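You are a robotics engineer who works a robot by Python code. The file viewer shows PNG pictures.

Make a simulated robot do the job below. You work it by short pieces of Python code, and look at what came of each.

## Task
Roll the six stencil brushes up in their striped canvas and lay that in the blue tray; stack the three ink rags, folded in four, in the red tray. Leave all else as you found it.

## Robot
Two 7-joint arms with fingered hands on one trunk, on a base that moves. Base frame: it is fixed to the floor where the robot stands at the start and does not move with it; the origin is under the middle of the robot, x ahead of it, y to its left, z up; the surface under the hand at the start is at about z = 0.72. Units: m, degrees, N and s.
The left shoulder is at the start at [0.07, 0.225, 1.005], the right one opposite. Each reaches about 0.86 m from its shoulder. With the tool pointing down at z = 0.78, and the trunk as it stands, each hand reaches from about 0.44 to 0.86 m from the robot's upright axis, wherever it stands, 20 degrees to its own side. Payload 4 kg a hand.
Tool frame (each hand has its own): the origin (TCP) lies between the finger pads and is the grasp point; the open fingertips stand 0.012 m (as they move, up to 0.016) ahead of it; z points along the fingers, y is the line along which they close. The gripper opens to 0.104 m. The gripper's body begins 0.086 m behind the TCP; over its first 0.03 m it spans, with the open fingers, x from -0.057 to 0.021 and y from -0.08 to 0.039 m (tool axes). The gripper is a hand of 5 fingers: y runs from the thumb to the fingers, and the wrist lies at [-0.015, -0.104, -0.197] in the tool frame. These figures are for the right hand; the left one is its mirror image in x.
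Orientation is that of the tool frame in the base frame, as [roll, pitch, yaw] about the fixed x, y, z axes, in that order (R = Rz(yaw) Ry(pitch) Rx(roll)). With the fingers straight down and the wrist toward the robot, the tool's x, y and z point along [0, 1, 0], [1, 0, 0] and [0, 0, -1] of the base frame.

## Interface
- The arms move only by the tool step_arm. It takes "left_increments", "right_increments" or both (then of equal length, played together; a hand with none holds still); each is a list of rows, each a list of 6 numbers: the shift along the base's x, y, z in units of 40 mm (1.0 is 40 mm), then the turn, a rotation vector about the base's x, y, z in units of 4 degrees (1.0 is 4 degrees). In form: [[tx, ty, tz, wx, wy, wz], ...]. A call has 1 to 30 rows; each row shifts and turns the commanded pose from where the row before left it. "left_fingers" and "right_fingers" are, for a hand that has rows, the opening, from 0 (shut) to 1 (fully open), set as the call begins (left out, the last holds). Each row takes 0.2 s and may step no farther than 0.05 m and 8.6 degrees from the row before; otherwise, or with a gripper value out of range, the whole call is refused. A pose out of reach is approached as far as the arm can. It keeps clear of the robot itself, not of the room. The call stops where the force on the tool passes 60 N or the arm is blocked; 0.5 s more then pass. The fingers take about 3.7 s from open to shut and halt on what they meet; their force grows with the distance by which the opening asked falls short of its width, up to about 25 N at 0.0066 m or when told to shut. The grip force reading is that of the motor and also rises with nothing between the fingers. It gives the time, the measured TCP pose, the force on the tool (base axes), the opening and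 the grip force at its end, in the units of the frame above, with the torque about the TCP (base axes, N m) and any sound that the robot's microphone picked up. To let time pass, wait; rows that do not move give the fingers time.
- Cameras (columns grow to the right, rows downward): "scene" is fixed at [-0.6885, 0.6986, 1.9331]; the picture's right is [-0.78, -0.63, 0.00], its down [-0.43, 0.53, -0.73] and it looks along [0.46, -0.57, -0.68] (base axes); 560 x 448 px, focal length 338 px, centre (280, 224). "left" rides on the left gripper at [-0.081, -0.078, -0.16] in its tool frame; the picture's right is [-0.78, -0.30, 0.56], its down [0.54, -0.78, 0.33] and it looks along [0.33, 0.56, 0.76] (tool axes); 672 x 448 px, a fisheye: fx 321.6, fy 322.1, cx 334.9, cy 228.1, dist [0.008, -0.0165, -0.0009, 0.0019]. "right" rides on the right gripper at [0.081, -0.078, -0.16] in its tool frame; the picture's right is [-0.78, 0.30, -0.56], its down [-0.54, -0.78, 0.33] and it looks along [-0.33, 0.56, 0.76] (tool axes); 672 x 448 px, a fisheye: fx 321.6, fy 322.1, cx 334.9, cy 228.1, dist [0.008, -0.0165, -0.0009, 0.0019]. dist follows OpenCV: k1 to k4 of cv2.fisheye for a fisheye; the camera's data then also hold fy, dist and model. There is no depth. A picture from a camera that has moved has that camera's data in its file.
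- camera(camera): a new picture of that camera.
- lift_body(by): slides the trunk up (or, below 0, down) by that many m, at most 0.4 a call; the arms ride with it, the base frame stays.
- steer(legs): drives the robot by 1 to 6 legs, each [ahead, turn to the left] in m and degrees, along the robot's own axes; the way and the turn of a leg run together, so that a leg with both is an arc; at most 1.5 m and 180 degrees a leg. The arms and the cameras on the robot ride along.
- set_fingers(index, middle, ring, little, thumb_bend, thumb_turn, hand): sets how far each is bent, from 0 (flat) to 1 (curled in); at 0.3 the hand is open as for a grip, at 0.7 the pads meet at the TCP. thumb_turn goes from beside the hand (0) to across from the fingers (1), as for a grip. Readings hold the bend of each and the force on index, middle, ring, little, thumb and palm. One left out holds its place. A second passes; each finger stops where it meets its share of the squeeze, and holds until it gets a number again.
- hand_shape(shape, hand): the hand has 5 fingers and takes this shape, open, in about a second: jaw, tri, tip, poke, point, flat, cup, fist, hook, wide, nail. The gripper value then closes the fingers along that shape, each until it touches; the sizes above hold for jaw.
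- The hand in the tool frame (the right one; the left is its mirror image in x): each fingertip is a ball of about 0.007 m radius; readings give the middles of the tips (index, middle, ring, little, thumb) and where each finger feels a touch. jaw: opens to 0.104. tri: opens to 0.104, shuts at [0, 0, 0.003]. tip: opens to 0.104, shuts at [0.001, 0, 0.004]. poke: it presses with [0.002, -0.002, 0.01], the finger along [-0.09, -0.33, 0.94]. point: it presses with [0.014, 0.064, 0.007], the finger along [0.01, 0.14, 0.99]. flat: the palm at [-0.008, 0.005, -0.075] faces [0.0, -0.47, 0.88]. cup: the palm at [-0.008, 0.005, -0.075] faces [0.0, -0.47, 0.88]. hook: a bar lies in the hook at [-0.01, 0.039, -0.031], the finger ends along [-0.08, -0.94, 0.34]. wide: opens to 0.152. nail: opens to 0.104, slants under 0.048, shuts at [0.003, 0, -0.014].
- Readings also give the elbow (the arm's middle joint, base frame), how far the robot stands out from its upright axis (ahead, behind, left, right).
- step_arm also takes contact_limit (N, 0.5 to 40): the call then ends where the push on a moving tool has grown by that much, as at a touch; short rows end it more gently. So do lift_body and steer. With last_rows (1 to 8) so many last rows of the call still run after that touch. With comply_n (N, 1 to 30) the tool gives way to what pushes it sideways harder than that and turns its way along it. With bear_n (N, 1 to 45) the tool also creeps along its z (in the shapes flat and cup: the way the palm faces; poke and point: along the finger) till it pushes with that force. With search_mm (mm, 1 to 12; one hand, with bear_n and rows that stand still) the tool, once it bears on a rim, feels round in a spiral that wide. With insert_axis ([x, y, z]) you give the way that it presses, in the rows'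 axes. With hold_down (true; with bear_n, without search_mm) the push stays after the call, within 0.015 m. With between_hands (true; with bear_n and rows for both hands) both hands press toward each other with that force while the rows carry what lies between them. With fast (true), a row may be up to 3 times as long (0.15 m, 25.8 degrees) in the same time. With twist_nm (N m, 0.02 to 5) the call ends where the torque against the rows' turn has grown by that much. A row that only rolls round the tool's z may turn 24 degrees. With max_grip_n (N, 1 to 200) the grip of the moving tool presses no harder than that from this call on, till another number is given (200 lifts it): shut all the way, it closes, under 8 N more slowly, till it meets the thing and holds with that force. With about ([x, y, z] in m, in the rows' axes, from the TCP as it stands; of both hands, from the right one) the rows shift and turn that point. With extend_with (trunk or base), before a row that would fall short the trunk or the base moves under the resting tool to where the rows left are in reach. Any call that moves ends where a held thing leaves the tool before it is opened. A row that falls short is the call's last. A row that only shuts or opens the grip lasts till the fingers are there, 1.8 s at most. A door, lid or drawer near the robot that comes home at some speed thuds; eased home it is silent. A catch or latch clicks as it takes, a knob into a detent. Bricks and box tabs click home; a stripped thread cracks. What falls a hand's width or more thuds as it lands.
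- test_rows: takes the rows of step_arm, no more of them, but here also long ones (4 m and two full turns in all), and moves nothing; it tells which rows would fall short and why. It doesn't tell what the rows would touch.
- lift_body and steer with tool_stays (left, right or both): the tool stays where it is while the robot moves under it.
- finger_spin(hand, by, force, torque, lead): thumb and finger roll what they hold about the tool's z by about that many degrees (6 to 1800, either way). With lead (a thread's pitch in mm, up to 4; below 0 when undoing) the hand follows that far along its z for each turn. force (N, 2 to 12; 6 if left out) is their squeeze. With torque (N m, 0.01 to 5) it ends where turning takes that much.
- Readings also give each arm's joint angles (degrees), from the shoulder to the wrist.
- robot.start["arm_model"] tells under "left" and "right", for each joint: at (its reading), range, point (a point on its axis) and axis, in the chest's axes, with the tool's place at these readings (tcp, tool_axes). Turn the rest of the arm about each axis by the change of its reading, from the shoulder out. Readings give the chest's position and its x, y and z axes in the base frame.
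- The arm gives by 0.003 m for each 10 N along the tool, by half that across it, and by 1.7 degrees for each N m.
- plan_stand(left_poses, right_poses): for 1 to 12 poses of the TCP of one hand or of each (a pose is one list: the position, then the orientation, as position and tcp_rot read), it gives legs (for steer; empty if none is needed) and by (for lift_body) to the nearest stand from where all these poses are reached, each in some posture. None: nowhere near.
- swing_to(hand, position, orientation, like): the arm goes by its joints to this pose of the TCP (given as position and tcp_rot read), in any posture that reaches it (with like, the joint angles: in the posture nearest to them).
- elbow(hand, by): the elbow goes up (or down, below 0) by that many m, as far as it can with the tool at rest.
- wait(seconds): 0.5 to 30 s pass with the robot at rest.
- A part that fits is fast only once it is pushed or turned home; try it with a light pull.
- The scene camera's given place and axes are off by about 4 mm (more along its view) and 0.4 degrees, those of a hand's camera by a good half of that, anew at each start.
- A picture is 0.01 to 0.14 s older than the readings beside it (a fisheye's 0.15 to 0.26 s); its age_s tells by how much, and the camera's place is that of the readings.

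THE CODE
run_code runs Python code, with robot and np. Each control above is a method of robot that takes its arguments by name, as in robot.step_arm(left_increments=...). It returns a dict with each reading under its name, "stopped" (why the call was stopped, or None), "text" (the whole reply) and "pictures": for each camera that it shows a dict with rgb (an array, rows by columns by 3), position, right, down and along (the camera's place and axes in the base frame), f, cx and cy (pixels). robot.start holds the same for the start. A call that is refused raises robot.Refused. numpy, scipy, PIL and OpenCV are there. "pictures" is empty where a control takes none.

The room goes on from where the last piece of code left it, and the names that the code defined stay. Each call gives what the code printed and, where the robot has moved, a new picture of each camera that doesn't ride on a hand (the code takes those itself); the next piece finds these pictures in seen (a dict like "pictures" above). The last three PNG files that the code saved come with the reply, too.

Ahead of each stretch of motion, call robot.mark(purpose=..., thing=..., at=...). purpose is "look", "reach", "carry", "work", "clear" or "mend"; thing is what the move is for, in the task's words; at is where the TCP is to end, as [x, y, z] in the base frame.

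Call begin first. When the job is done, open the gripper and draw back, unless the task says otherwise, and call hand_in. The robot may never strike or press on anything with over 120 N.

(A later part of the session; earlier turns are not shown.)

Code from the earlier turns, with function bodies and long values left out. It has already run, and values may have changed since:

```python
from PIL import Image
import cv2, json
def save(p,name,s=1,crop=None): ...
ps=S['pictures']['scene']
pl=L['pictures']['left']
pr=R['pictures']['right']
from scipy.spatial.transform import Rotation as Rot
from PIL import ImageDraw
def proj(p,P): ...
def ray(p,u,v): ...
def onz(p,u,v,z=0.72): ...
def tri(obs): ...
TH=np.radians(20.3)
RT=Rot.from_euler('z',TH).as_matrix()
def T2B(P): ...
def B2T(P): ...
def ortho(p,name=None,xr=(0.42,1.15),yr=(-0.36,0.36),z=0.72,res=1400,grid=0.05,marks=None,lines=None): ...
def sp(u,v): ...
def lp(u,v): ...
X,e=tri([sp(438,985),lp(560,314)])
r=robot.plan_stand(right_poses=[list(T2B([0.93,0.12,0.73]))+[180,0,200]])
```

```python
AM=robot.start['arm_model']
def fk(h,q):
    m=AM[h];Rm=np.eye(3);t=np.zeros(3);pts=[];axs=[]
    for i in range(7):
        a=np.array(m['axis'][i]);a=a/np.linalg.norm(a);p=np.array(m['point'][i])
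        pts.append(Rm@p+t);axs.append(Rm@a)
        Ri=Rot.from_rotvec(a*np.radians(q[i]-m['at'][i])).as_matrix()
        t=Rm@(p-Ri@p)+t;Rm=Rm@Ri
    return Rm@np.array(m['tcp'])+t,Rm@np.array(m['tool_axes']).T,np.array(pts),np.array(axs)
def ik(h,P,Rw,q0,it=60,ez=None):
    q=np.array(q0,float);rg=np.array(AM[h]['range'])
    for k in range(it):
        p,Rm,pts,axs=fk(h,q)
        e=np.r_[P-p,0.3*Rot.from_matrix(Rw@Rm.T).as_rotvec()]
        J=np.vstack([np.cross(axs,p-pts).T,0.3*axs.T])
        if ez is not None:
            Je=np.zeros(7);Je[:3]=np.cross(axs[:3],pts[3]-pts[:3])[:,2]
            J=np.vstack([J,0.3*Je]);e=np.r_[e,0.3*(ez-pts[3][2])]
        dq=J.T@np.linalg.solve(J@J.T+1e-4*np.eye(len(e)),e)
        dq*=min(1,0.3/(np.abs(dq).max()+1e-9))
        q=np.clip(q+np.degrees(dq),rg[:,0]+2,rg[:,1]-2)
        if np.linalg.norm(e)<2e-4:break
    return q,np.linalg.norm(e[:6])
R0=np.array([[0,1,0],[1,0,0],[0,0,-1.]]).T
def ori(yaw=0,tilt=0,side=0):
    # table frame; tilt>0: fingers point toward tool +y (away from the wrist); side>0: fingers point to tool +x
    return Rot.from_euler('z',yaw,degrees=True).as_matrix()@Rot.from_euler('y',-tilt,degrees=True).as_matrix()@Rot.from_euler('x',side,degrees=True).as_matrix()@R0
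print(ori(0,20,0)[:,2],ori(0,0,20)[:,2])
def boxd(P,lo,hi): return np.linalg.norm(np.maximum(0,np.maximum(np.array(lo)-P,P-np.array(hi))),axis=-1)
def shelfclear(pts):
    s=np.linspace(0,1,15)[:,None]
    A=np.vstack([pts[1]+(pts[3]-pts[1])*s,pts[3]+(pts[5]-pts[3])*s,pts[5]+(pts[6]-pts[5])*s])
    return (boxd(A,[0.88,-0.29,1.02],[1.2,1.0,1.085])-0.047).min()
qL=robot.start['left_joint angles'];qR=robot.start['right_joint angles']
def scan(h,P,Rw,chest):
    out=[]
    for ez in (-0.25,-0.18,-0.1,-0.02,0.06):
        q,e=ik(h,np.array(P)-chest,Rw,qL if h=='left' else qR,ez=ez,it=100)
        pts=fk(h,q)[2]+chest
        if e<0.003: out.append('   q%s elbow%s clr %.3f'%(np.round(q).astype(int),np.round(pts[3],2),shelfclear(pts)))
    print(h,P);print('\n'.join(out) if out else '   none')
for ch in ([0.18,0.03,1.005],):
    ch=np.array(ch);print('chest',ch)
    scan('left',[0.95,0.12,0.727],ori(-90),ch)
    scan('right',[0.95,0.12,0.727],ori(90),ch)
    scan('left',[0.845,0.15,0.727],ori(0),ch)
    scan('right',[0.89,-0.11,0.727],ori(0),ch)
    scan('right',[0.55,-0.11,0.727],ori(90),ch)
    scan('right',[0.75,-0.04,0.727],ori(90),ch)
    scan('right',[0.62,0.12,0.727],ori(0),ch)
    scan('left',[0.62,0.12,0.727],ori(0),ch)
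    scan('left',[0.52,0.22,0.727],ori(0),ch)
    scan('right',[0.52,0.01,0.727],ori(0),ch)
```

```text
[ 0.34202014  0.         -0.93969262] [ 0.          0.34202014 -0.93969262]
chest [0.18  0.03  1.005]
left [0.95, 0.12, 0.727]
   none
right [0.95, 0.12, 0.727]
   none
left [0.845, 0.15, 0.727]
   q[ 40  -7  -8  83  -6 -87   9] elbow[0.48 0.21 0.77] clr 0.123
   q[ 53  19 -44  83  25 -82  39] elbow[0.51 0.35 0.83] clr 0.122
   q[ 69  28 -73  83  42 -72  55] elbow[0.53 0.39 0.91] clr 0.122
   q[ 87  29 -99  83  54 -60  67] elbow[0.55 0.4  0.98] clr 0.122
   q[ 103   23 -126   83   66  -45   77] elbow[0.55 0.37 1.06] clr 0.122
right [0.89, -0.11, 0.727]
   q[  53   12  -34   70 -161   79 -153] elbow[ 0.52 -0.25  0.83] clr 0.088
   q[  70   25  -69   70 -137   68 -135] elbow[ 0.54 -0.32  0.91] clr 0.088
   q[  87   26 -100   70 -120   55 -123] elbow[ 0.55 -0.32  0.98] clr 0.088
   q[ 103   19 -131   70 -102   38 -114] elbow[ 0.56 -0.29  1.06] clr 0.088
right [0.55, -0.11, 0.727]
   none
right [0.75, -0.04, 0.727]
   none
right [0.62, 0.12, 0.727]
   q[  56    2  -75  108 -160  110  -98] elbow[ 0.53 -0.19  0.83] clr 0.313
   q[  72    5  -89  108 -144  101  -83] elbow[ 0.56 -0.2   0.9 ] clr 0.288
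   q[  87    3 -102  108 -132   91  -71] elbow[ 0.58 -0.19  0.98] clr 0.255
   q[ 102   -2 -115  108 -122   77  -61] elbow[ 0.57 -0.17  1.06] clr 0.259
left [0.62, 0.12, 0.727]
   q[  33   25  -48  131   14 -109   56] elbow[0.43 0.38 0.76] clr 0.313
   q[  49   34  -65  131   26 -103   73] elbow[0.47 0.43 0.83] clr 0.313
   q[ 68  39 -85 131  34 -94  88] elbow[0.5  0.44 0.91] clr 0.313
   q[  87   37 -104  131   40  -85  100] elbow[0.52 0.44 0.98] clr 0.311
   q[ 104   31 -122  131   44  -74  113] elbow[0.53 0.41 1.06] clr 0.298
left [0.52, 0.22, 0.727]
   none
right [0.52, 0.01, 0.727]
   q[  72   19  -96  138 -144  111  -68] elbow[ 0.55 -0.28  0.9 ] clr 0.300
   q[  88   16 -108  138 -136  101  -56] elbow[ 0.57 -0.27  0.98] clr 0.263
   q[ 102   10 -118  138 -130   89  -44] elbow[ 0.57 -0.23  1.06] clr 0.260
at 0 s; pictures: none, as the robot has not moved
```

```python
qN=[70,25,-70,90,40,-70,55];qF=[70,25,-70,90,-140,70,-125]
def scan(h,P,Rw,chest,seeds=(qN,),ezs=(-0.25,-0.18,-0.1,-0.02,0.06),tag=''):
    out=[]
    for s in seeds:
      for ez in ezs:
        q,e=ik(h,np.array(P)-chest,Rw,s,ez=ez,it=100)
        pts=fk(h,q)[2]+chest
        if e<0.003: out.append('   q%s elbow%s clr %.3f'%(np.round(q).astype(int),np.round(pts[3],2),shelfclear(pts)))
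    print(h,P,tag);print('\n'.join(out) if out else '   none')
ch=np.array([0.2,0.02,1.005])
for s in (0,15,25):
    scan('left',[0.95,0.12,0.727],ori(-90,0,s),ch,tag=s)
scan('left',[0.95,0.12,0.727],ori(-90,0,0),ch+[0.07,0,0])
scan('right',[0.55,-0.11,0.727],ori(90),ch,(qN,qF))
scan('right',[0.75,-0.04,0.727],ori(90),ch,(qN,qF))
scan('left',[0.75,-0.04,0.727],ori(-90),ch)
scan('left',[0.55,-0.11,0.727],ori(-90),ch)
scan('right',[0.78,-0.2,0.727],ori(28),ch,(qN,qF))
scan('right',[0.62,0.12,0.727],ori(0),ch,(qN,qF))
scan('left',[0.62,0.12,0.727],ori(0),ch)
```

```text
left [0.95, 0.12, 0.727] 0
   none
left [0.95, 0.12, 0.727] 15
   none
left [0.95, 0.12, 0.727] 25
   q[ 70  13 -52  38  84 -63 -88] elbow[0.58 0.3  0.91] clr 0.061
   q[  88   16 -110   38  143  -46  -97] elbow[0.59 0.32 0.98] clr 0.058
left [0.95, 0.12, 0.727] 
   q[ 69  -1  -4  28  40 -94 -84] elbow[0.66 0.24 0.91] clr 0.049
   q[  88   11 -113   28  147  -71  -85] elbow[0.67 0.29 0.98] clr 0.030
right [0.55, -0.11, 0.727] 
   q[ 19  36 -20 130  76 -96 -34] elbow[ 0.38 -0.39  0.76] clr 0.282
   q[ 30  51 -37 130  83 -78 -31] elbow[ 0.39 -0.45  0.83] clr 0.282
   q[ 52  61 -65 130  89 -62 -29] elbow[ 0.41 -0.49  0.91] clr 0.282
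   q[  84   63 -101  130   95  -46  -30] elbow[ 0.44 -0.49  0.98] clr 0.282
   q[ 112   56 -133  130  106  -30  -35] elbow[ 0.46 -0.47  1.07] clr 0.282
right [0.75, -0.04, 0.727] 
   q[  40   -5   -5   83   40 -113  -63] elbow[ 0.5  -0.18  0.77] clr 0.104
   q[ 52  22 -42  83  77 -87 -47] elbow[ 0.52 -0.31  0.83] clr 0.103
   q[ 69  32 -71  83  97 -68 -46] elbow[ 0.54 -0.36  0.91] clr 0.103
   q[ 87  33 -99  83 117 -52 -52] elbow[ 0.56 -0.37  0.98] clr 0.103
   q[ 104   26 -127   83  147  -39  -68] elbow[ 0.57 -0.34  1.06] clr 0.103
left [0.75, -0.04, 0.727] 
   q[ 55   5 -45  75  67 -84 -42] elbow[0.55 0.26 0.83] clr 0.103
   q[ 71  15 -74  75  91 -64 -38] elbow[0.58 0.31 0.91] clr 0.103
   q[  87   16 -100   75  114  -48  -42] elbow[0.59 0.32 0.98] clr 0.103
   q[ 103    9 -126   75  150  -35  -60] elbow[0.59 0.28 1.06] clr 0.103
left [0.55, -0.11, 0.727] 
   q[ 39   2 -56 111  50 -90 -12] elbow[0.49 0.24 0.76] clr 0.282
   q[ 56  11 -72 111  61 -73  -1] elbow[0.54 0.29 0.83] clr 0.282
   q[ 72  14 -87 111  69 -58   7] elbow[0.58 0.3  0.91] clr 0.275
   q[  87   13 -102  111   74  -43   14] elbow[0.6  0.3  0.99] clr 0.239
   q[ 102    7 -116  111   79  -27   20] elbow[0.59 0.27 1.07] clr 0.239
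right [0.78, -0.2, 0.727] 
   q[ 31  24 -11 101  38 -90  -8] elbow[ 0.44 -0.33  0.76] clr 0.160
   q[ 41  42 -34 101  53 -74   7] elbow[ 0.45 -0.42  0.83] clr 0.160
   q[ 59  53 -63 101  62 -59  18] elbow[ 0.46 -0.46  0.91] clr 0.160
   q[ 85  56 -98 101  69 -44  26] elbow[ 0.47 -0.47  0.98] clr 0.160
   q[ 109   50 -130  101   75  -29   34] elbow[ 0.49 -0.45  1.06] clr 0.160
   q[  59   53  -63  101 -118   59 -162] elbow[ 0.46 -0.46  0.91] clr 0.160
   q[  85   56  -98  101 -111   44 -154] elbow[ 0.47 -0.47  0.98] clr 0.160
   q[ 109   50 -130  101 -105   29 -146] elbow[ 0.49 -0.45  1.06] clr 0.160
right [0.62, 0.12, 0.727] 
   q[  56    0  -77  109   20 -112   85] elbow[ 0.55 -0.19  0.83] clr 0.313
   q[  72    2  -90  109   37 -104  100] elbow[ 0.58 -0.2   0.9 ] clr 0.270
   q[  87    0 -102  109   49  -93  112] elbow[ 0.6  -0.19  0.98] clr 0.236
   q[ 102   -4 -114  109   59  -80  122] elbow[ 0.59 -0.16  1.06] clr 0.241
   q[  56    0  -77  109 -160  112  -95] elbow[ 0.55 -0.19  0.83] clr 0.313
   q[  72    2  -91  109 -143  104  -80] elbow[ 0.58 -0.2   0.9 ] clr 0.270
   q[  87    0 -102  109 -131   93  -68] elbow[ 0.6  -0.19  0.98] clr 0.236
   q[ 102   -4 -114  109 -121   80  -58] elbow[ 0.59 -0.16  1.06] clr 0.241
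left [0.62, 0.12, 0.727] 
   q[  31   27  -48  135   14 -110   57] elbow[0.44 0.38 0.76] clr 0.313
   q[  47   37  -65  135   25 -104   75] elbow[0.48 0.43 0.83] clr 0.313
   q[ 67  41 -85 135  33 -96  90] elbow[0.51 0.45 0.9 ] clr 0.313
   q[  87   39 -105  135   39  -86  102] elbow[0.54 0.44 0.98] clr 0.298
   q[ 104   33 -123  135   43  -76  115] elbow[0.55 0.41 1.06] clr 0.283
at 0 s; pictures: none, as the robot has not moved
```

```python
from scipy.interpolate import PchipInterpolator
from scipy.spatial.transform import Slerp
ST=dict(robot.start)
def upd(r):
    for k,v in r.items():
        if k not in('pictures','text'): ST[k]=v
    return r
def pose(h):
    return B2T(ST[h+'_position']),RT.T@Rot.from_euler('xyz',ST[h+'_tcp_rot'],degrees=True).as_matrix()
def angs(Rm):
    a=Rot.from_matrix(Rm@R0.T).as_euler('ZYX',degrees=True);return np.array([a[0],-a[1],a[2]])
def show(r=None,hs=('left','right'),tips=False):
    if r is not None:
        upd(r)
        if r.get('stopped'): print('STOPPED',r['stopped'])
        for k in r:
            if 'sound' in k or 'heard' in k: print(k,r[k])
    for h in hs:
        p,Rm=pose(h)
        print(h,np.round(p,4),np.round(angs(Rm),1),'F',ST[h+'_ft_force'],'w',ST[h+'_gripper_width'],'gf',ST[h+'_finger_force'],ST[h+'_finger forces'],'q',np.round(ST[h+'_joint angles']).astype(int),'elb',np.round(B2T(ST[h+'_elbow']),2))
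        if tips: print('   tips',ST[h+'_fingertips'],ST[h+'_bend'])
    print('t',ST['time_s'])
def curve(h,wps,start=None):
    p0,Rr=pose(h) if start is None else start
    Ps=[p0];Rs=[Rr]
    for w in wps:
        Ps.append(np.array(w[0],float));Rs.append(Rs[-1] if len(w)<2 or w[1] is None else w[1])
    Ps=np.array(Ps);Q=Rot.from_matrix(np.array(Rs))
    seg=np.maximum(np.linalg.norm(np.diff(Ps,axis=0),axis=1),np.degrees((Q[1:]*Q[:-1].inv()).magnitude())*0.005)+1e-5
    s=np.r_[0,np.cumsum(seg**0.85)];s/=s[-1]
    ss=np.linspace(0,1,400)
    P=PchipInterpolator(s,Ps)(ss);Rq=Slerp(s,Q)(ss)
    d=np.maximum(np.linalg.norm(np.diff(P,axis=0),axis=1),np.degrees((Rq[1:]*Rq[:-1].inv()).magnitude())*0.005)+1e-9
    L=np.r_[0,np.cumsum(d)]
    return P,Rq,L
def ease(n):
    w=np.ones(n)
    if n>=4: w[0]=.55;w[-1]=.4
    if n>=7: w[0]=.4;w[1]=.8;w[-2]=.7;w[-1]=.3
    return np.r_[0,np.cumsum(w)]/w.sum()
def mkrows(c,n,flat=False):
    P,Rq,L=c;l=(np.linspace(0,1,n+1) if flat else ease(n))*L[-1];l[-1]=L[-1];l=np.clip(l,0,L[-1])
    Pp=T2B(np.stack([np.interp(l,L,P[:,i]) for i in range(3)],1));Q=Slerp(L,Rq)(l)
    rv=T2B((Q[1:]*Q[:-1].inv()).as_rotvec(degrees=True))
    return np.hstack([np.diff(Pp,axis=0)/0.04,rv/4]).round(5).tolist()
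def plan(left=None,right=None,v=0.036,n=None,hold=0,flat=False):
    cs={h:curve(h,w) for h,w in (('left',left),('right',right)) if w is not None}
    Lm=max(c[2][-1] for c in cs.values())
    if n is None:
        n=1
        while Lm*np.diff(np.linspace(0,1,n+1) if flat else ease(n)).max()>v: n+=1
    return {h+'_increments':mkrows(c,n,flat)+[[0]*6]*hold for h,c in cs.items()}
def test(left=None,right=None,**k):
    a=plan(left,right,**k);r=robot.test_rows(**a);print(len(list(a.values())[0]),'rows:',r['text'].split('\nleft fingertips')[0].split('\nright fingertips')[0]);return r
PIC={}
def go(left=None,right=None,v=0.036,n=None,hold=0,flat=False,lf=None,rf=None,tips=False,quiet=False,**k):
    a=plan(left,right,v,n,hold,flat)
    if lf is not None:a['left_fingers']=float(lf)
    if rf is not None:a['right_fingers']=float(rf)
    r=robot.step_arm(**a,**k);upd(r)
    if not quiet or r.get('stopped'): show(r,[h for h,w in (('left',left),('right',right)) if w is not None],tips)
    return r
def mark(purpose,thing,at): robot.mark(purpose=purpose,thing=thing,at=[float(x) for x in np.round(T2B(at),3)])
def cam(c):
    p=robot.camera(camera=c)['pictures'][c];PIC[c]=p;HIST.append((c,p));return p
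HIST=[]
# poses relative to the present stance (heading 0), in table axes
def rel(p): return B2T(p)
pL=[(rel([0.53,0.10,0.81]),ori(-90-20.3,0,8))]
pR=[(rel([0.53,-0.2,0.81]),ori(-20.3))]
test(pL,pR)
print(np.round(B2T(ST['chest position']),3))
```

```text
15 rows: every row is in reach
[0.    0.    1.005]
at 0 s; pictures: scene
```

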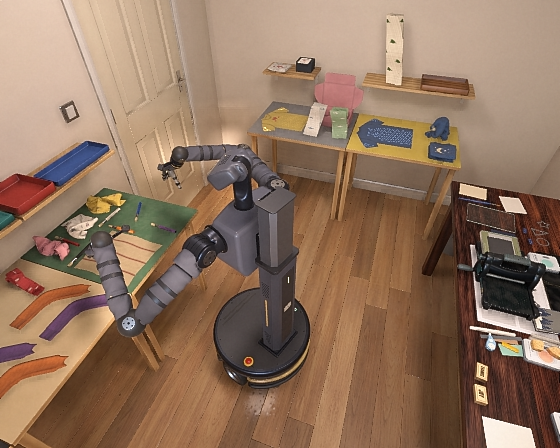

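```python
p=seen['scene']
im=Image.fromarray(p['rgb']).crop((100,200,340,420)).resize((1200,1100),Image.LANCZOS);d=ImageDraw.Draw(im)
for c,z,col in (((0,0),0.0,'cyan'),((0,0),0.2,'yellow'),((0.27,0.04),0.0,'red')):
    a=np.linspace(0,2*np.pi,80);P=T2B(np.stack([c[0]+0.27*np.cos(a),c[1]+0.27*np.sin(a),a*0+z],1))
    uv=(proj(p,P)+0.5-[100,200])*5;d.line([tuple(x) for x in uv],fill=col)
im.save('s.png')
for q in [(162,358),(155,369),(205,289)]: print(np.round(B2T(onz(p,*q,0)),3))
```

```text
[ 0.55   0.241 -0.   ]
[0.552 0.31  0.   ]
[ 0.545 -0.284  0.   ]
at 0 s; pictures: s.png
```

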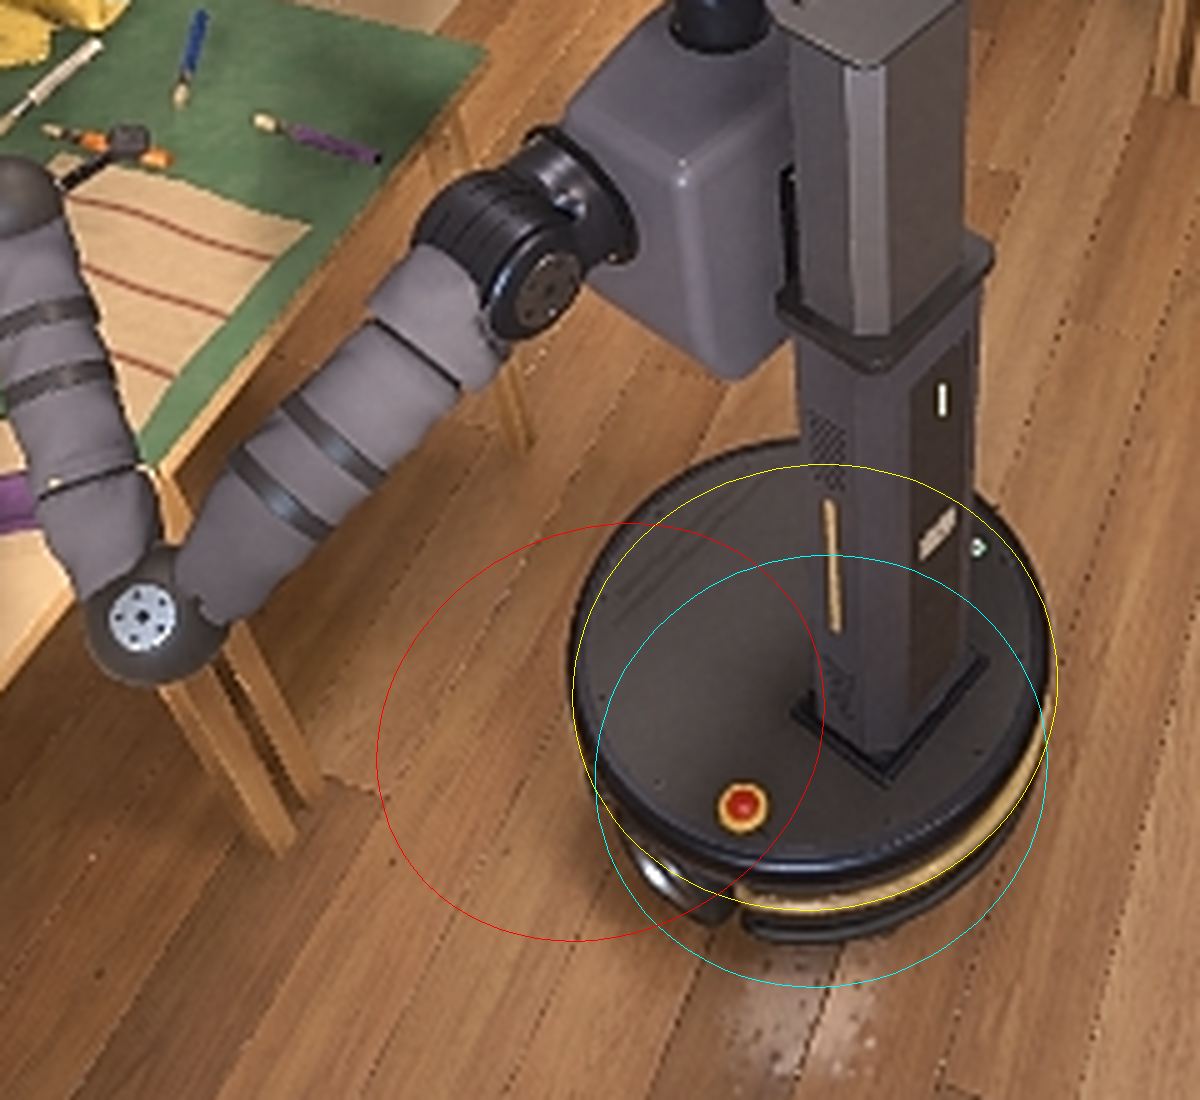

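```python
mark('reach','red stencil brush and white stencil brush',[0.80,0.14,0.81])
upd(robot.hand_shape(shape='tri',hand='left'));upd(robot.hand_shape(shape='tri',hand='right'))
go(pL,pR,lf=0.3,rf=0.3,tips=True)
r=robot.steer(legs=[[0.0,36.0],[0.272,-15.5]]);show(r,tips=True)
def base(): 
    b=ST['robot x, y, heading'];print('base',np.round(B2T([b[0],b[1],0])[:2],3),round(b[2]-20.3,1),'chest',np.round(B2T(ST['chest position']),3))
base()
a=cam('left');b=cam('right');save(a,'l.png',2);save(b,'r.png',2)
```

```text
left [ 0.5313 -0.0898  0.8107] [-1.106e+02 -1.000e-01  7.800e+00] F [-4.4, -1.4, 5.0] w 0.0308 gf 0.1 [0.0, 0.0, 0.1, 0.0, 0.0, 0.1] q [ 56  31 -39  98  81 -89 -42] elb [0.43 0.25 0.85]
   tips [[-0.0094, 0.023, 0.0042], [0.0088, 0.0232, 0.0042], [0.025, -0.0072, -0.0547], [0.0354, -0.0089, -0.0623], [-0.0004, -0.0243, 0.0036]] [0.58, 0.58, 0.95, 0.96, 0.59, 1.0]
right [ 0.4277 -0.372   0.8103] [-20.4  -0.1   0.1] F [0.9, -0.1, 0.0] w 0.0295 gf 0.0 [0.1, 0.0, 0.0, 0.1, 0.1, 0.0] q [  83   55  -81  120 -125   79 -114] elb [ 0.09 -0.55  0.98]
   tips [[0.0098, 0.023, 0.0035], [-0.0087, 0.0227, 0.004], [-0.0251, -0.0068, -0.0558], [-0.0357, -0.0081, -0.0625], [-0.0001, -0.0224, 0.0029]] [0.57, 0.58, 0.95, 0.96, 0.59, 1.0]
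t 5.3
left [0.8025 0.1311 0.8104] [-90.6  -0.    8.1] F [-4.3, -3.7, 4.7] w 0.0308 gf 0.1 [0.1, 0.0, 0.0, 0.1, 0.0, 0.0] q [ 55  31 -39  99  81 -89 -42] elb [0.59 0.42 0.85]
   tips [[-0.0094, 0.023, 0.0042], [0.0088, 0.0232, 0.0042], [0.025, -0.0072, -0.0547], [0.0354, -0.0089, -0.0623], [-0.0004, -0.0243, 0.0036]] [0.58, 0.58, 0.95, 0.96, 0.59, 1.0]
right [ 0.7998 -0.1695  0.8109] [-0.5 -0.1  0. ] F [0.6, 0.1, 0.3] w 0.0295 gf 0.0 [0.0, 0.0, 0.0, 0.0, 0.1, 0.1] q [  83   55  -81  120 -125   79 -114] elb [ 0.54 -0.45  0.98]
   tips [[0.0098, 0.023, 0.0035], [-0.0087, 0.0227, 0.004], [-0.0251, -0.0068, -0.0558], [-0.0357, -0.0081, -0.0625], [-0.0001, -0.0224, 0.0029]] [0.57, 0.58, 0.95, 0.96, 0.59, 1.0]
t 9.4
base [0.274 0.033] -0.3 chest [0.272 0.035 1.005]
at 9 s; pictures: scene, l.png, r.png
```

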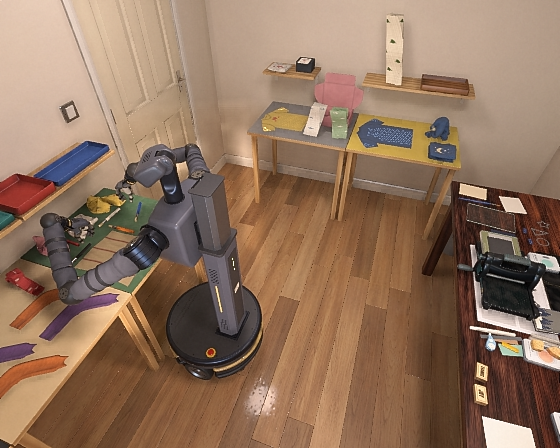

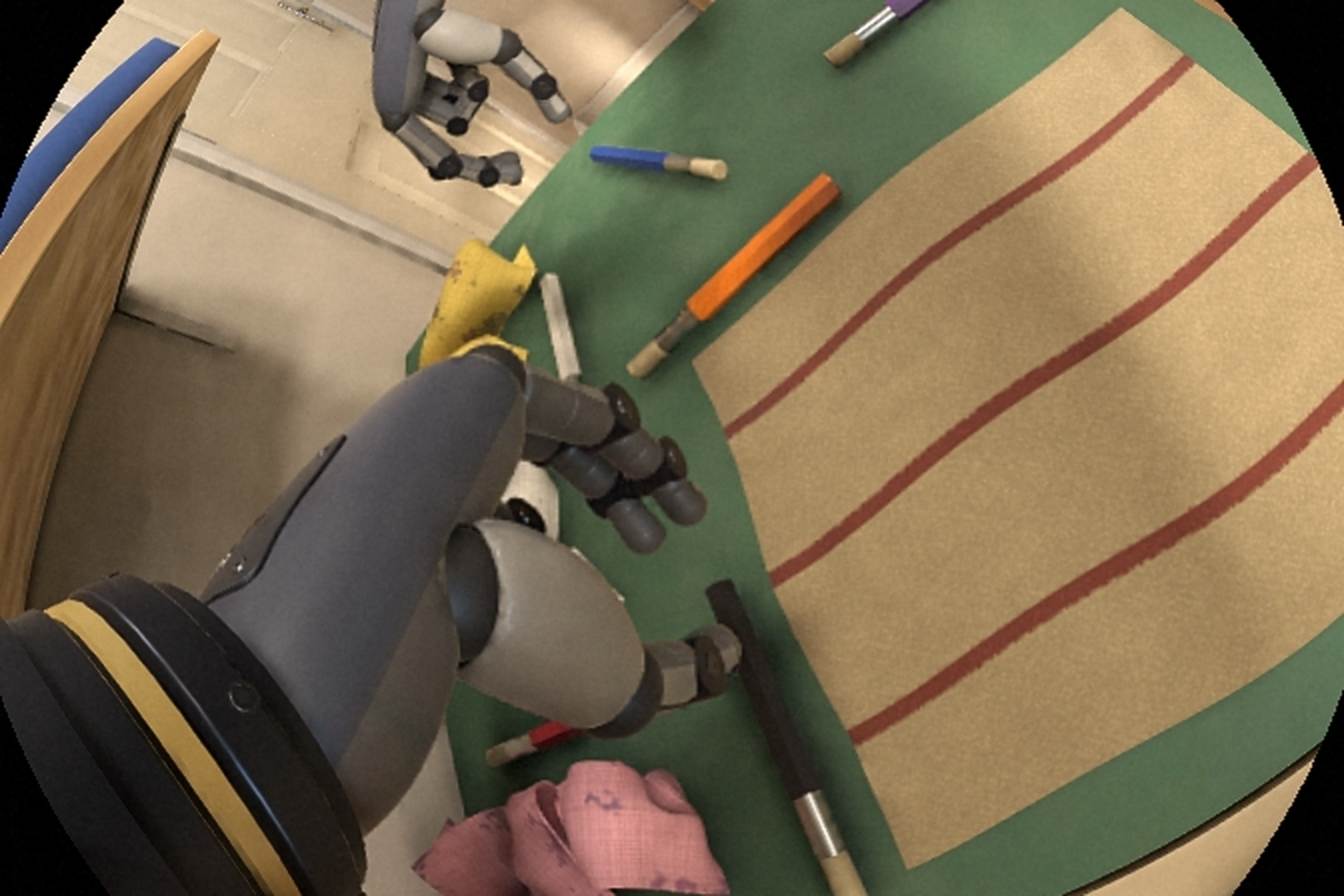

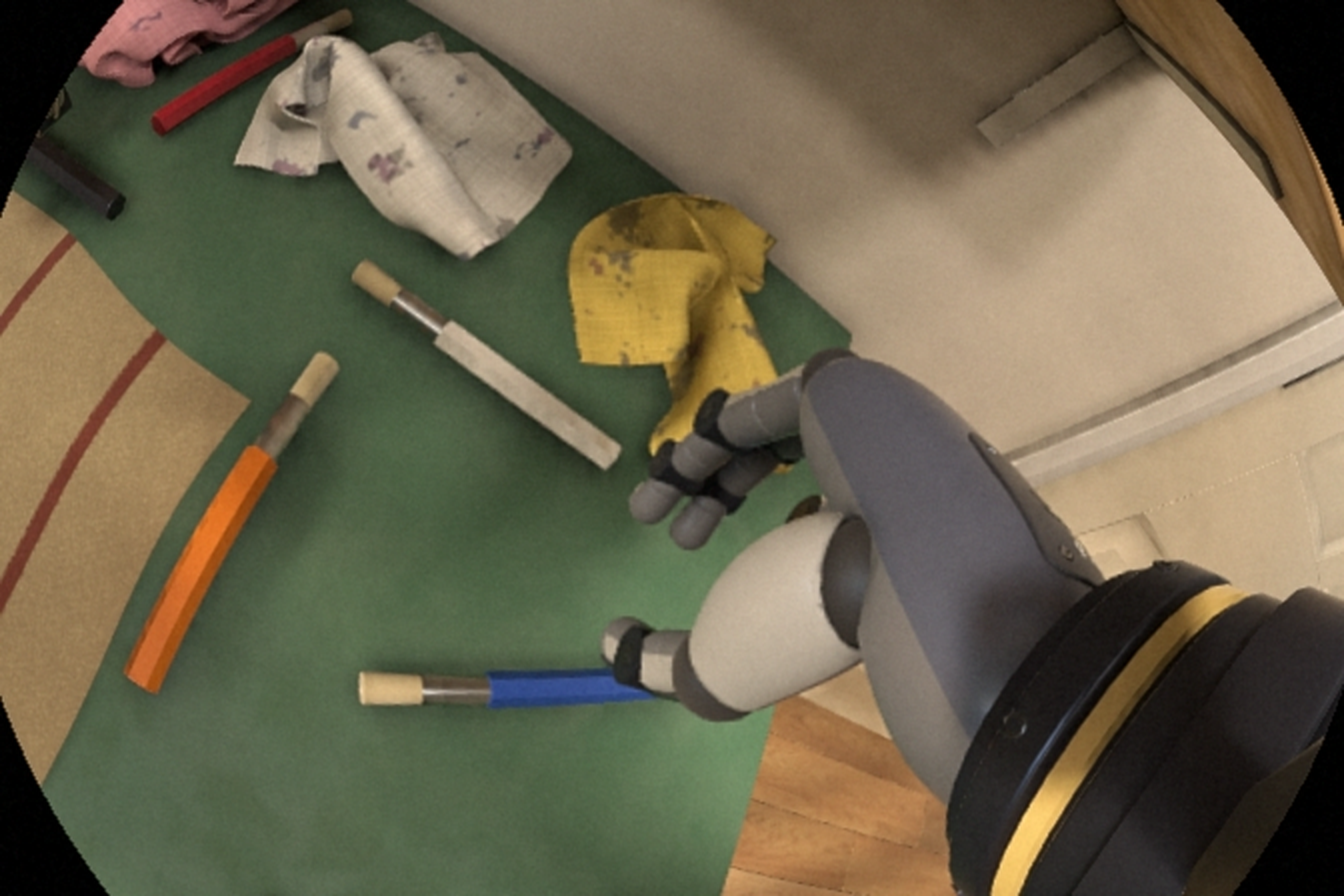

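```python
def P2(p,u,v): return (p,u/2-0.25,v/2-0.25)
obs={'canvasFR':[P2(pl,818,116),P2(pr,216,181),P2(a,694,361),P2(b,249,401)],
'canvasNR':[P2(pl,1204,287),P2(pr,47,628),P2(a,1121,9)],
'stripe1F':[P2(pl,778,161),P2(pr,154,166),P2(a,727,434),P2(b,160,336)],
'stripe2F':[P2(pl,708,233),P2(pr,83,139),P2(a,773,579),P2(b,71,238)],
'orange tip':[P2(pl,797,89),P2(pr,258,149),P2(a,635,370),P2(b,327,361)],
'white tip':[P2(pl,751,91),P2(pr,265,107),P2(b,359,272)],
'white end':[P2(pr,434,168),P2(a,548,279),P2(b,613,457)],
'red end':[P2(pl,637,216),P2(pr,118,69),P2(b,158,126)],
'red tip':[P2(pl,565,172),P2(a,491,757),P2(b,350,17)],
'black end':[P2(pl,691,211),P2(pr,108,113),P2(a,720,586),P2(b,116,208)],
'blue tip':[P2(pr,305,298),P2(a,721,170),P2(b,361,689)],
'blue end':[P2(pr,514,280),P2(a,593,153)],
}
for k,o in obs.items():
    X,e=tri(o);print(k,np.round(B2T(X),4),e)
ortho(a,'ol.png',xr=(0.65,1.12),yr=(-0.3,0.3),z=0.725,res=2000);ortho(b,'or.png',xr=(0.65,1.12),yr=(-0.3,0.3),z=0.725,res=2000)
```

```text
canvasFR [ 0.8119 -0.02    0.7183] [array([1.9, 0.3]), array([-0.4, -1.3]), array([-0.3,  0.5]), array([ 0.5, -0.5])]
canvasNR [ 0.5077 -0.0114  0.7188] [array([-0.1, -0.5]), array([-1.9,  2.4]), array([-2.3,  1.3])]
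stripe1F [0.8119 0.032  0.7184] [array([1.9, 0.7]), array([ 0.2, -1.8]), array([0.3, 0. ]), array([ 0.1, -0.9])]
stripe2F [0.8227 0.1082 0.7158] [array([2.1, 0.5]), array([-0.5, -1.6]), array([0.1, 0.3]), array([ 0.9, -0.6])]
orange tip [ 0.8443 -0.0382  0.7254] [array([ 2.7, -0.3]), array([-0.9, -1.3]), array([0.2, 1.2]), array([ 1. , -1.7])]
white tip [ 0.8905 -0.0237  0.7242] [array([2.2, 0.8]), array([-0.5, -1.7]), array([ 1.3, -1.1])]
white end [ 0.8801 -0.1709  0.7275] [array([ 0.3, -1.9]), array([ 2.3, -0.1]), array([1.4, 0.4])]
red end [0.8976 0.1235 0.721 ] [array([3.1, 1. ]), array([-0.5, -1.9]), array([ 1.3, -2. ])]
red tip [1.0526 0.1152 0.7215] [array([2.1, 0.3]), array([0.9, 0.5]), array([ 1.2, -3.5])]
black end [0.8471 0.099  0.7212] [array([3.1, 0.4]), array([-0.5, -1.2]), array([-0.3,  0.8]), array([ 0.8, -2.2])]
blue tip [ 0.7357 -0.1163  0.7254] [array([-0.5, -1. ]), array([0.4, 0.7]), array([1.3, 2.3])]
blue end [ 0.8018 -0.2524  0.7276] [array([ 1.3, -2.2]), array([ 2.2, -0.3])]
at 9 s; pictures: ol.png, or.png
```

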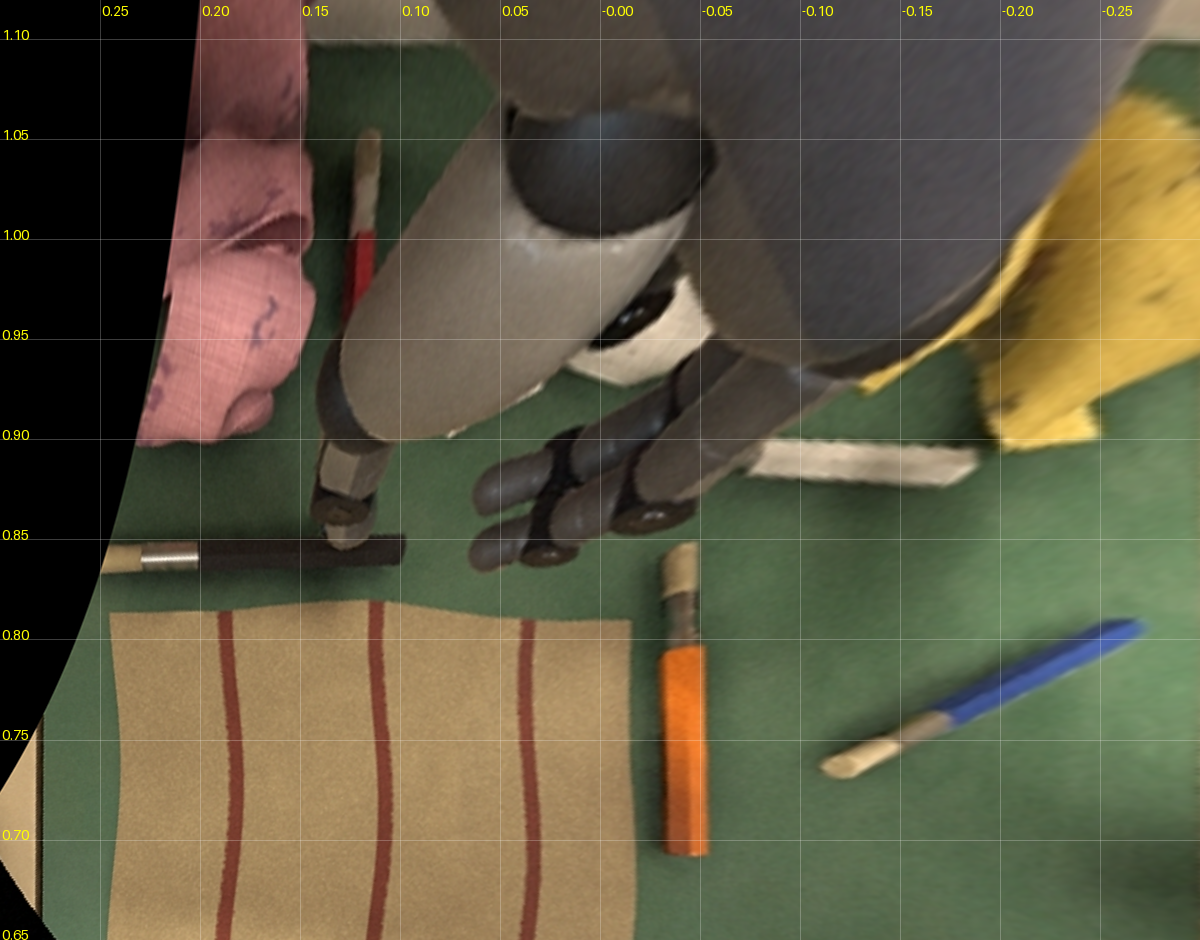

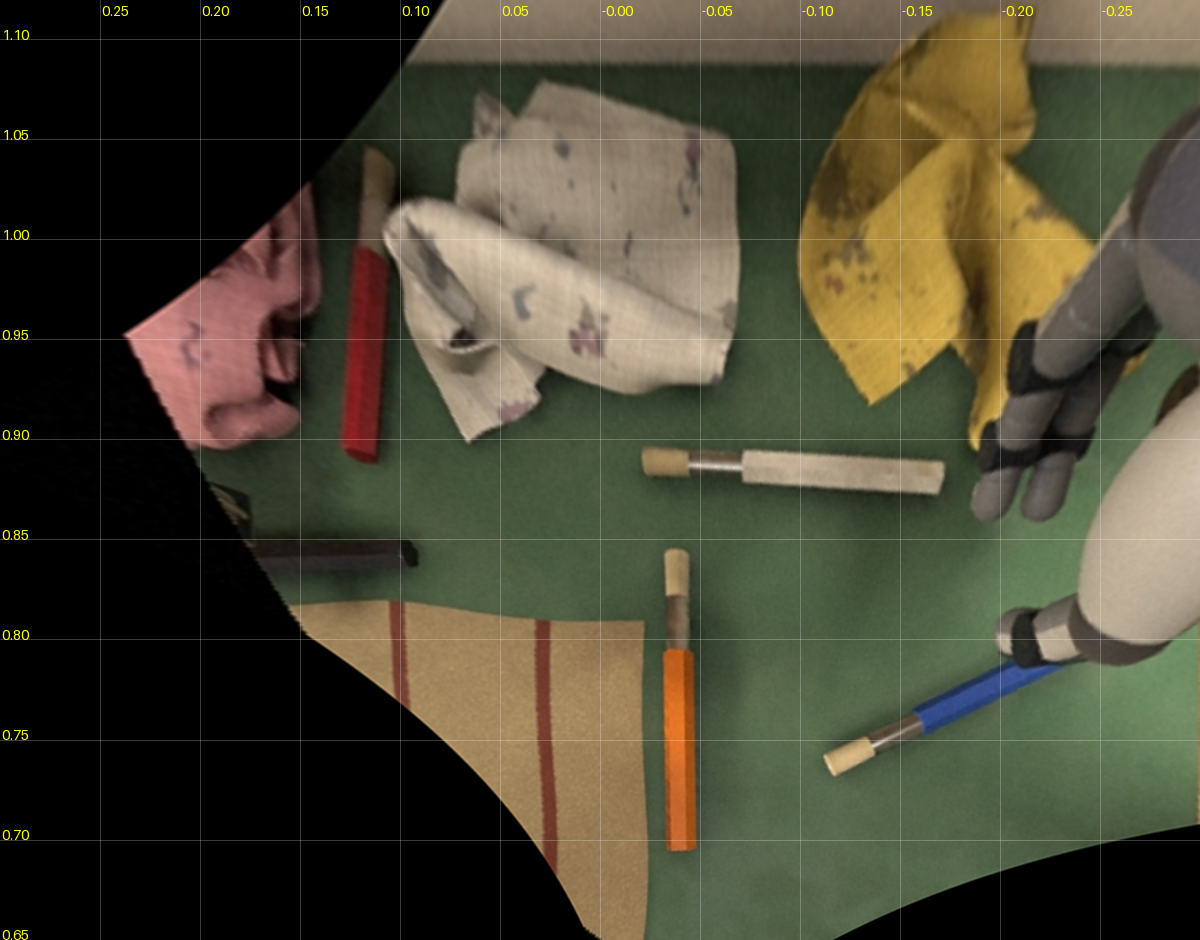

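```python
from scipy.optimize import least_squares
def adj(p,x):
    q=dict(p);M=np.array([p['right'],p['down'],p['along']]).T
    q['position']=p['position']+M@x[:3];M2=M@Rot.from_rotvec(x[3:6]).as_matrix()
    q['right'],q['down'],q['along']=M2.T;return q
who={id(pl):0,id(a):0,id(pr):1,id(b):1}
keys=list(obs);X0=np.array([tri(obs[k])[0] for k in keys])
def tipsB(h):
    p,Rm=pose(h);return T2B(p+np.array(ST[h+'_fingertips'])@Rm.T)
tl,tr=tipsB('left'),tipsB('right')
known=[(P2(a,686,507),tl[0]),(P2(a,646,532),tl[1]),(P2(b,648,505),tr[0]),(P2(b,690,530),tr[1])]
print([np.round(proj(o[0],X)-o[1:],1) for o,X in known])
def res(x):
    c=x[:12].reshape(2,6);zt=x[12];X=x[13:].reshape(-1,3);r=[]
    for k,P in zip(keys,X):
        for p,u,v in obs[k]: r+=list((proj(adj(p,c[who[id(p)]]),P)-[u,v])/(0.5 if k[0] in 'cs' else 0.9))
        r.append((P[2]-zt-(0.0015 if k[0] in 'cs' else 0.007))/0.001)
    for (p,u,v),P in known: r+=list((proj(adj(p,c[who[id(p)]]),P)-[u,v])/1.5)
    r+=list((c[:,:3]/0.002).ravel())+list((c[:,3:]/0.004).ravel())
    return np.array(r)
s=least_squares(res,np.r_[np.zeros(12),0.718,X0.ravel()])
CAL={'left':s.x[:6],'right':s.x[6:12]}
print(np.round(s.x[:12].reshape(2,6)*1000,1),s.x[12],np.sqrt(np.mean(s.fun**2)))
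PT={k:B2T(P) for k,P in zip(keys,s.x[13:].reshape(-1,3))}
for k in PT: print(k,np.round(PT[k],4))
```

```text
[array([ 2.8, -1.9]), array([ 0.9, -0.5]), array([ 1.3, -3.5]), array([ 1.9, -1.1])]
[[ 0.4 -0.6  3.  -1.5  3.9  0.3]
 [ 1.3 -0.9 -5.9  1.9 -3.2 -2.8]] 0.7195254150586132 0.641601946640616
canvasFR [ 0.8096 -0.0166  0.7206]
canvasNR [ 0.5078 -0.0087  0.7204]
stripe1F [0.8091 0.0351 0.7214]
stripe2F [0.8184 0.1104 0.7212]
orange tip [ 0.8419 -0.0352  0.727 ]
white tip [ 0.888  -0.0203  0.7267]
white end [ 0.8808 -0.1686  0.7271]
red end [0.8919 0.1253 0.7264]
red tip [1.0434 0.1158 0.726 ]
black end [0.842  0.101  0.7263]
blue tip [ 0.7348 -0.1133  0.7265]
blue end [ 0.8025 -0.2495  0.7267]
at 9 s; pictures: none, as the robot has not moved
```

```python
def cam(c):
    p=robot.camera(camera=c)['pictures'][c]
    if c in CAL: p=adj(p,CAL[c])
    PIC[c]=p;HIST.append((c,p));return p
plc,prc,ac,bc=adj(pl,CAL['left']),adj(pr,CAL['right']),adj(a,CAL['left']),adj(b,CAL['right'])
oL=ori(-93.6,0,8);oR=ori(-2.8)
pL=[([0.835,0.127,0.768],oL),([0.90,0.125,0.757],oL),([0.954,0.1214,0.752],oL)]
pR=[([0.865,-0.115,0.775],oR),([0.8838,-0.1067,0.752],oR)]
r=test(pL,pR,v=0.028)
if 'every row is in reach' in r['text']:
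    mark('reach','red stencil brush and white stencil brush',[0.954,0.1214,0.733])
    go(pL,pR,v=0.028)
    a2=cam('left');b2=cam('right');save(a2,'l.png',2);save(b2,'r.png',2)
    for h in('left','right'):
        print(h,'shelf clearance',shelfclear(B2T(fk(h,ST[h+'_joint angles'])[2]@np.array(ST['chest axes'])+ST['chest position'])))
```

```text
9 rows: every row is in reach
left [0.9538 0.1206 0.7515] [-93.3  -0.    7.9] F [-5.5, -2.9, 4.7] w 0.0308 gf 0.1 [0.1, 0.0, 0.0, 0.1, 0.0, 0.1] q [ 69  12 -43  45  78 -84 -75] elb [0.65 0.31 0.9 ]
right [ 0.884  -0.1069  0.7515] [-2.5 -0.1  0.1] F [0.3, 0.9, 0.6] w 0.0295 gf 0.0 [0.0, 0.0, 0.0, 0.1, 0.0, 0.0] q [  78   37  -84   98 -133   74 -112] elb [ 0.61 -0.38  0.95]
t 11.6
left shelf clearance 0.02436403500346178
right shelf clearance 0.07610576719315905
at 12 s; pictures: scene, l.png, r.png
```

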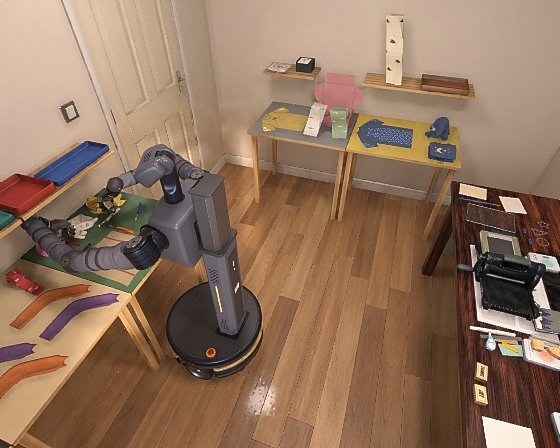

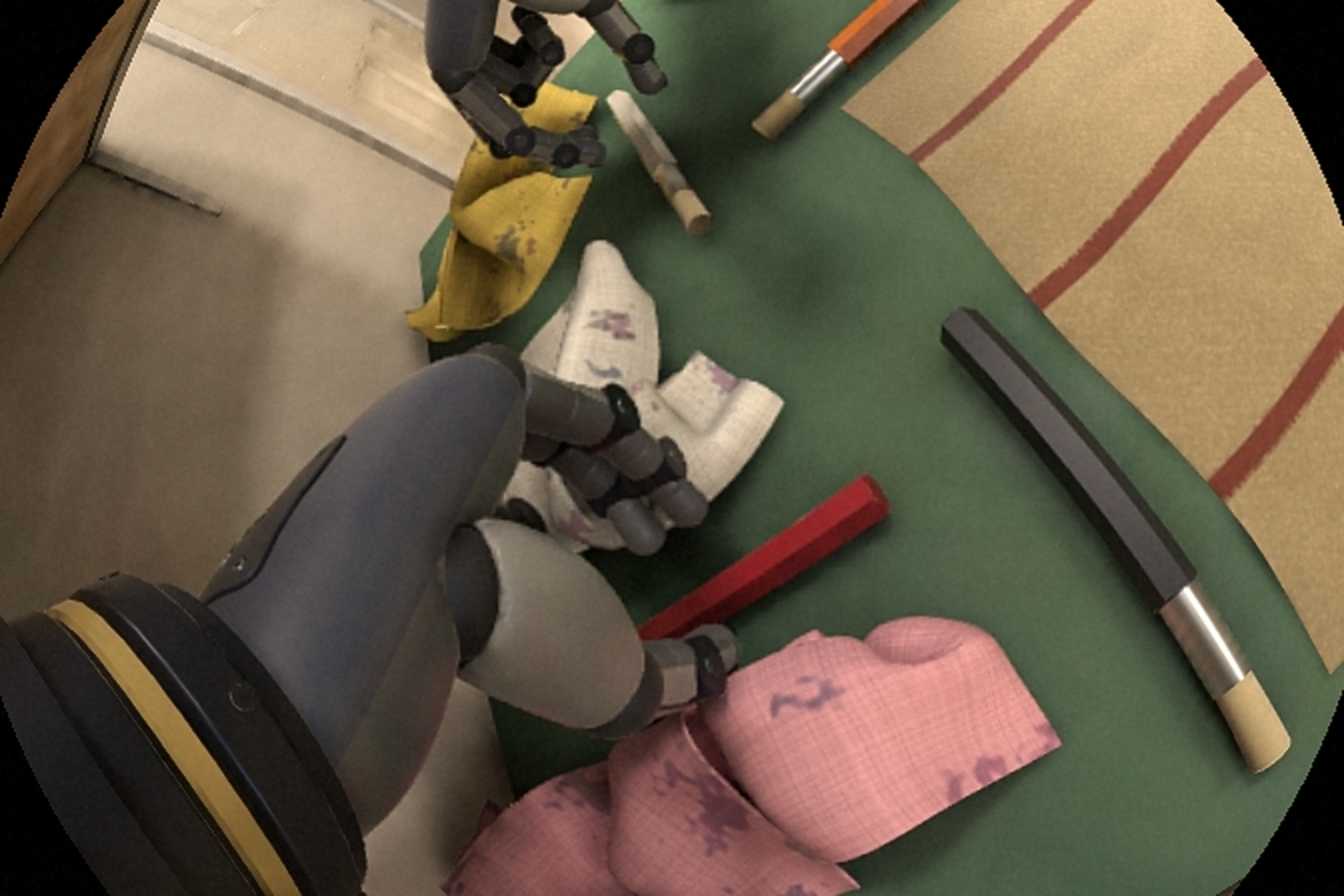

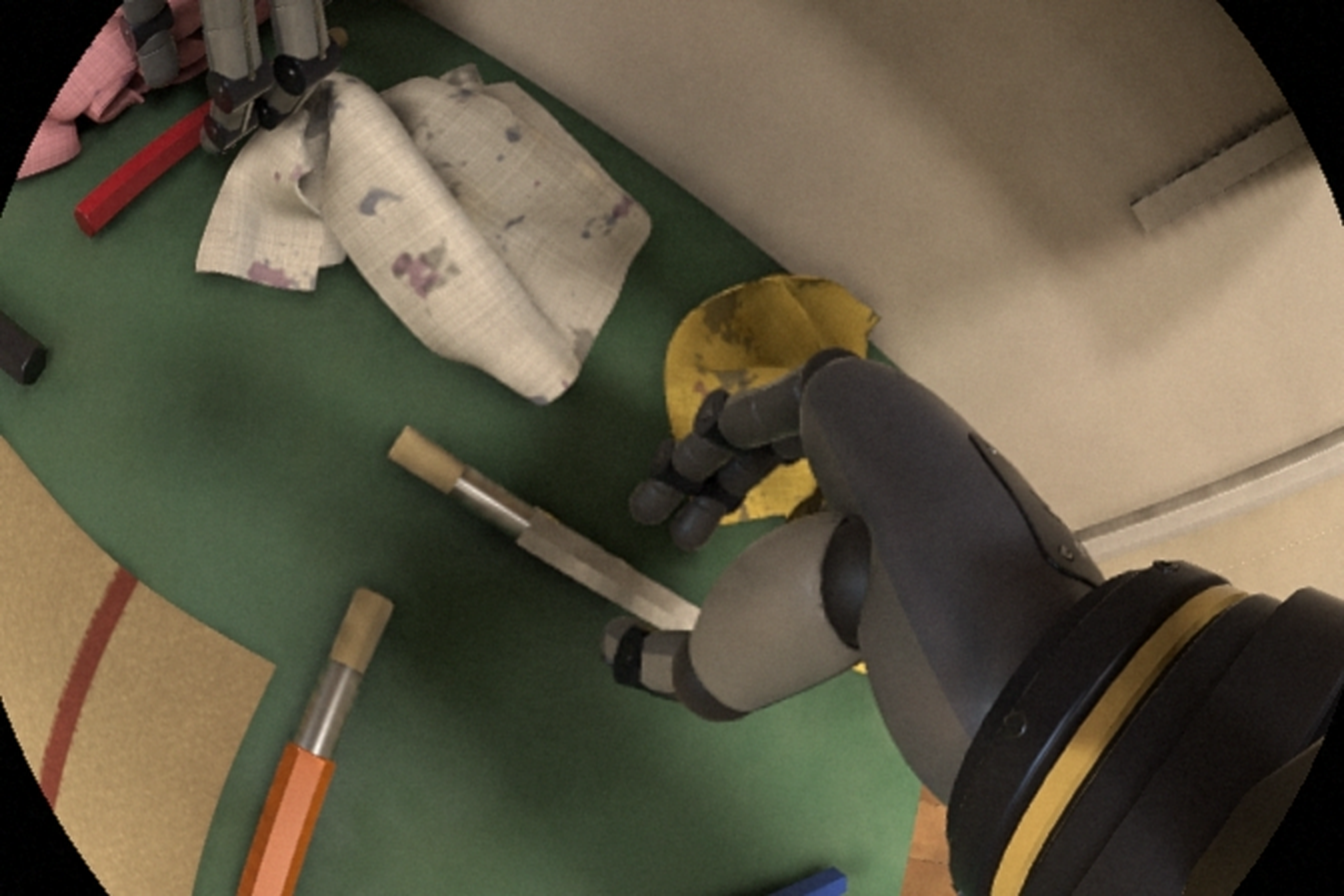

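```python
go([([0.954,0.1205,0.733],oL)],[([0.8838,-0.1067,0.732],oR)],n=3,lf=0.24,rf=0.26,contact_limit=8,tips=True)
r=robot.step_arm(left_increments=[[0]*6]*3,right_increments=[[0]*6]*3,left_fingers=0,right_fingers=0,max_grip_n=12);show(r,tips=True)
a2=cam('left');b2=cam('right');save(a2,'l.png',3,(170,120,520,420));save(b2,'r.png',3,(170,120,520,420))
```

```text
left [0.9541 0.1206 0.7338] [-93.9  -0.    8. ] F [0.8, 0.6, 1.5] w 0.0238 gf 0.1 [0.2, 0.0, 0.0, 0.0, 0.0, 0.1] q [ 68  12 -43  43  78 -82 -78] elb [0.65 0.31 0.9 ]
   tips [[-0.0077, 0.0191, 0.0041], [0.0099, 0.0194, 0.0032], [0.025, -0.0072, -0.0547], [0.0355, -0.0081, -0.0619], [0.0002, -0.0203, 0.0036]] [0.6, 0.61, 0.95, 0.96, 0.61, 1.0]
right [ 0.8837 -0.107   0.732 ] [-3.  -0.1  0.1] F [0.5, 0.0, -0.2] w 0.0265 gf 0.1 [0.1, 0.1, 0.0, 0.0, 0.1, 0.1] q [  77   37  -85   98 -135   73 -111] elb [ 0.61 -0.38  0.94]
   tips [[0.0085, 0.0208, 0.0038], [-0.0089, 0.0209, 0.0041], [-0.0251, -0.0068, -0.0558], [-0.0357, -0.0081, -0.0625], [0.0006, -0.0204, 0.0033]] [0.59, 0.59, 0.95, 0.96, 0.6, 1.0]
t 12.7
left [0.9538 0.1208 0.7346] [-93.8  -0.    8. ] F [0.6, 0.0, 2.5] w 0.0077 gf 4.4 [3.8, 1.4, 0.0, 0.0, 4.9, 0.0] q [ 68  12 -43  43  78 -82 -77] elb [0.65 0.31 0.9 ]
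   tips [[-0.0082, 0.0092, 0.0045], [0.0091, 0.0087, 0.0028], [0.0254, -0.0057, -0.0583], [0.036, -0.0076, -0.0657], [0.0002, -0.013, 0.0031]] [0.68, 0.69, 0.98, 0.99, 0.66, 1.0]
right [ 0.8834 -0.1068  0.7332] [-3.   0.   0.1] F [0.1, 0.3, 0.8] w 0.0096 gf 4.9 [2.9, 1.3, 0.1, 0.0, 3.8, 0.1] q [  77   37  -85   98 -135   73 -111] elb [ 0.61 -0.38  0.94]
   tips [[0.0086, 0.01, 0.0037], [-0.0087, 0.0116, 0.0034], [-0.0236, -0.0074, -0.0603], [-0.0362, -0.0068, -0.0672], [-0.0004, -0.0128, 0.003]] [0.67, 0.67, 0.99, 1.0, 0.66, 1.0]
t 14.4
at 15 s; pictures: scene, l.png, r.png
```

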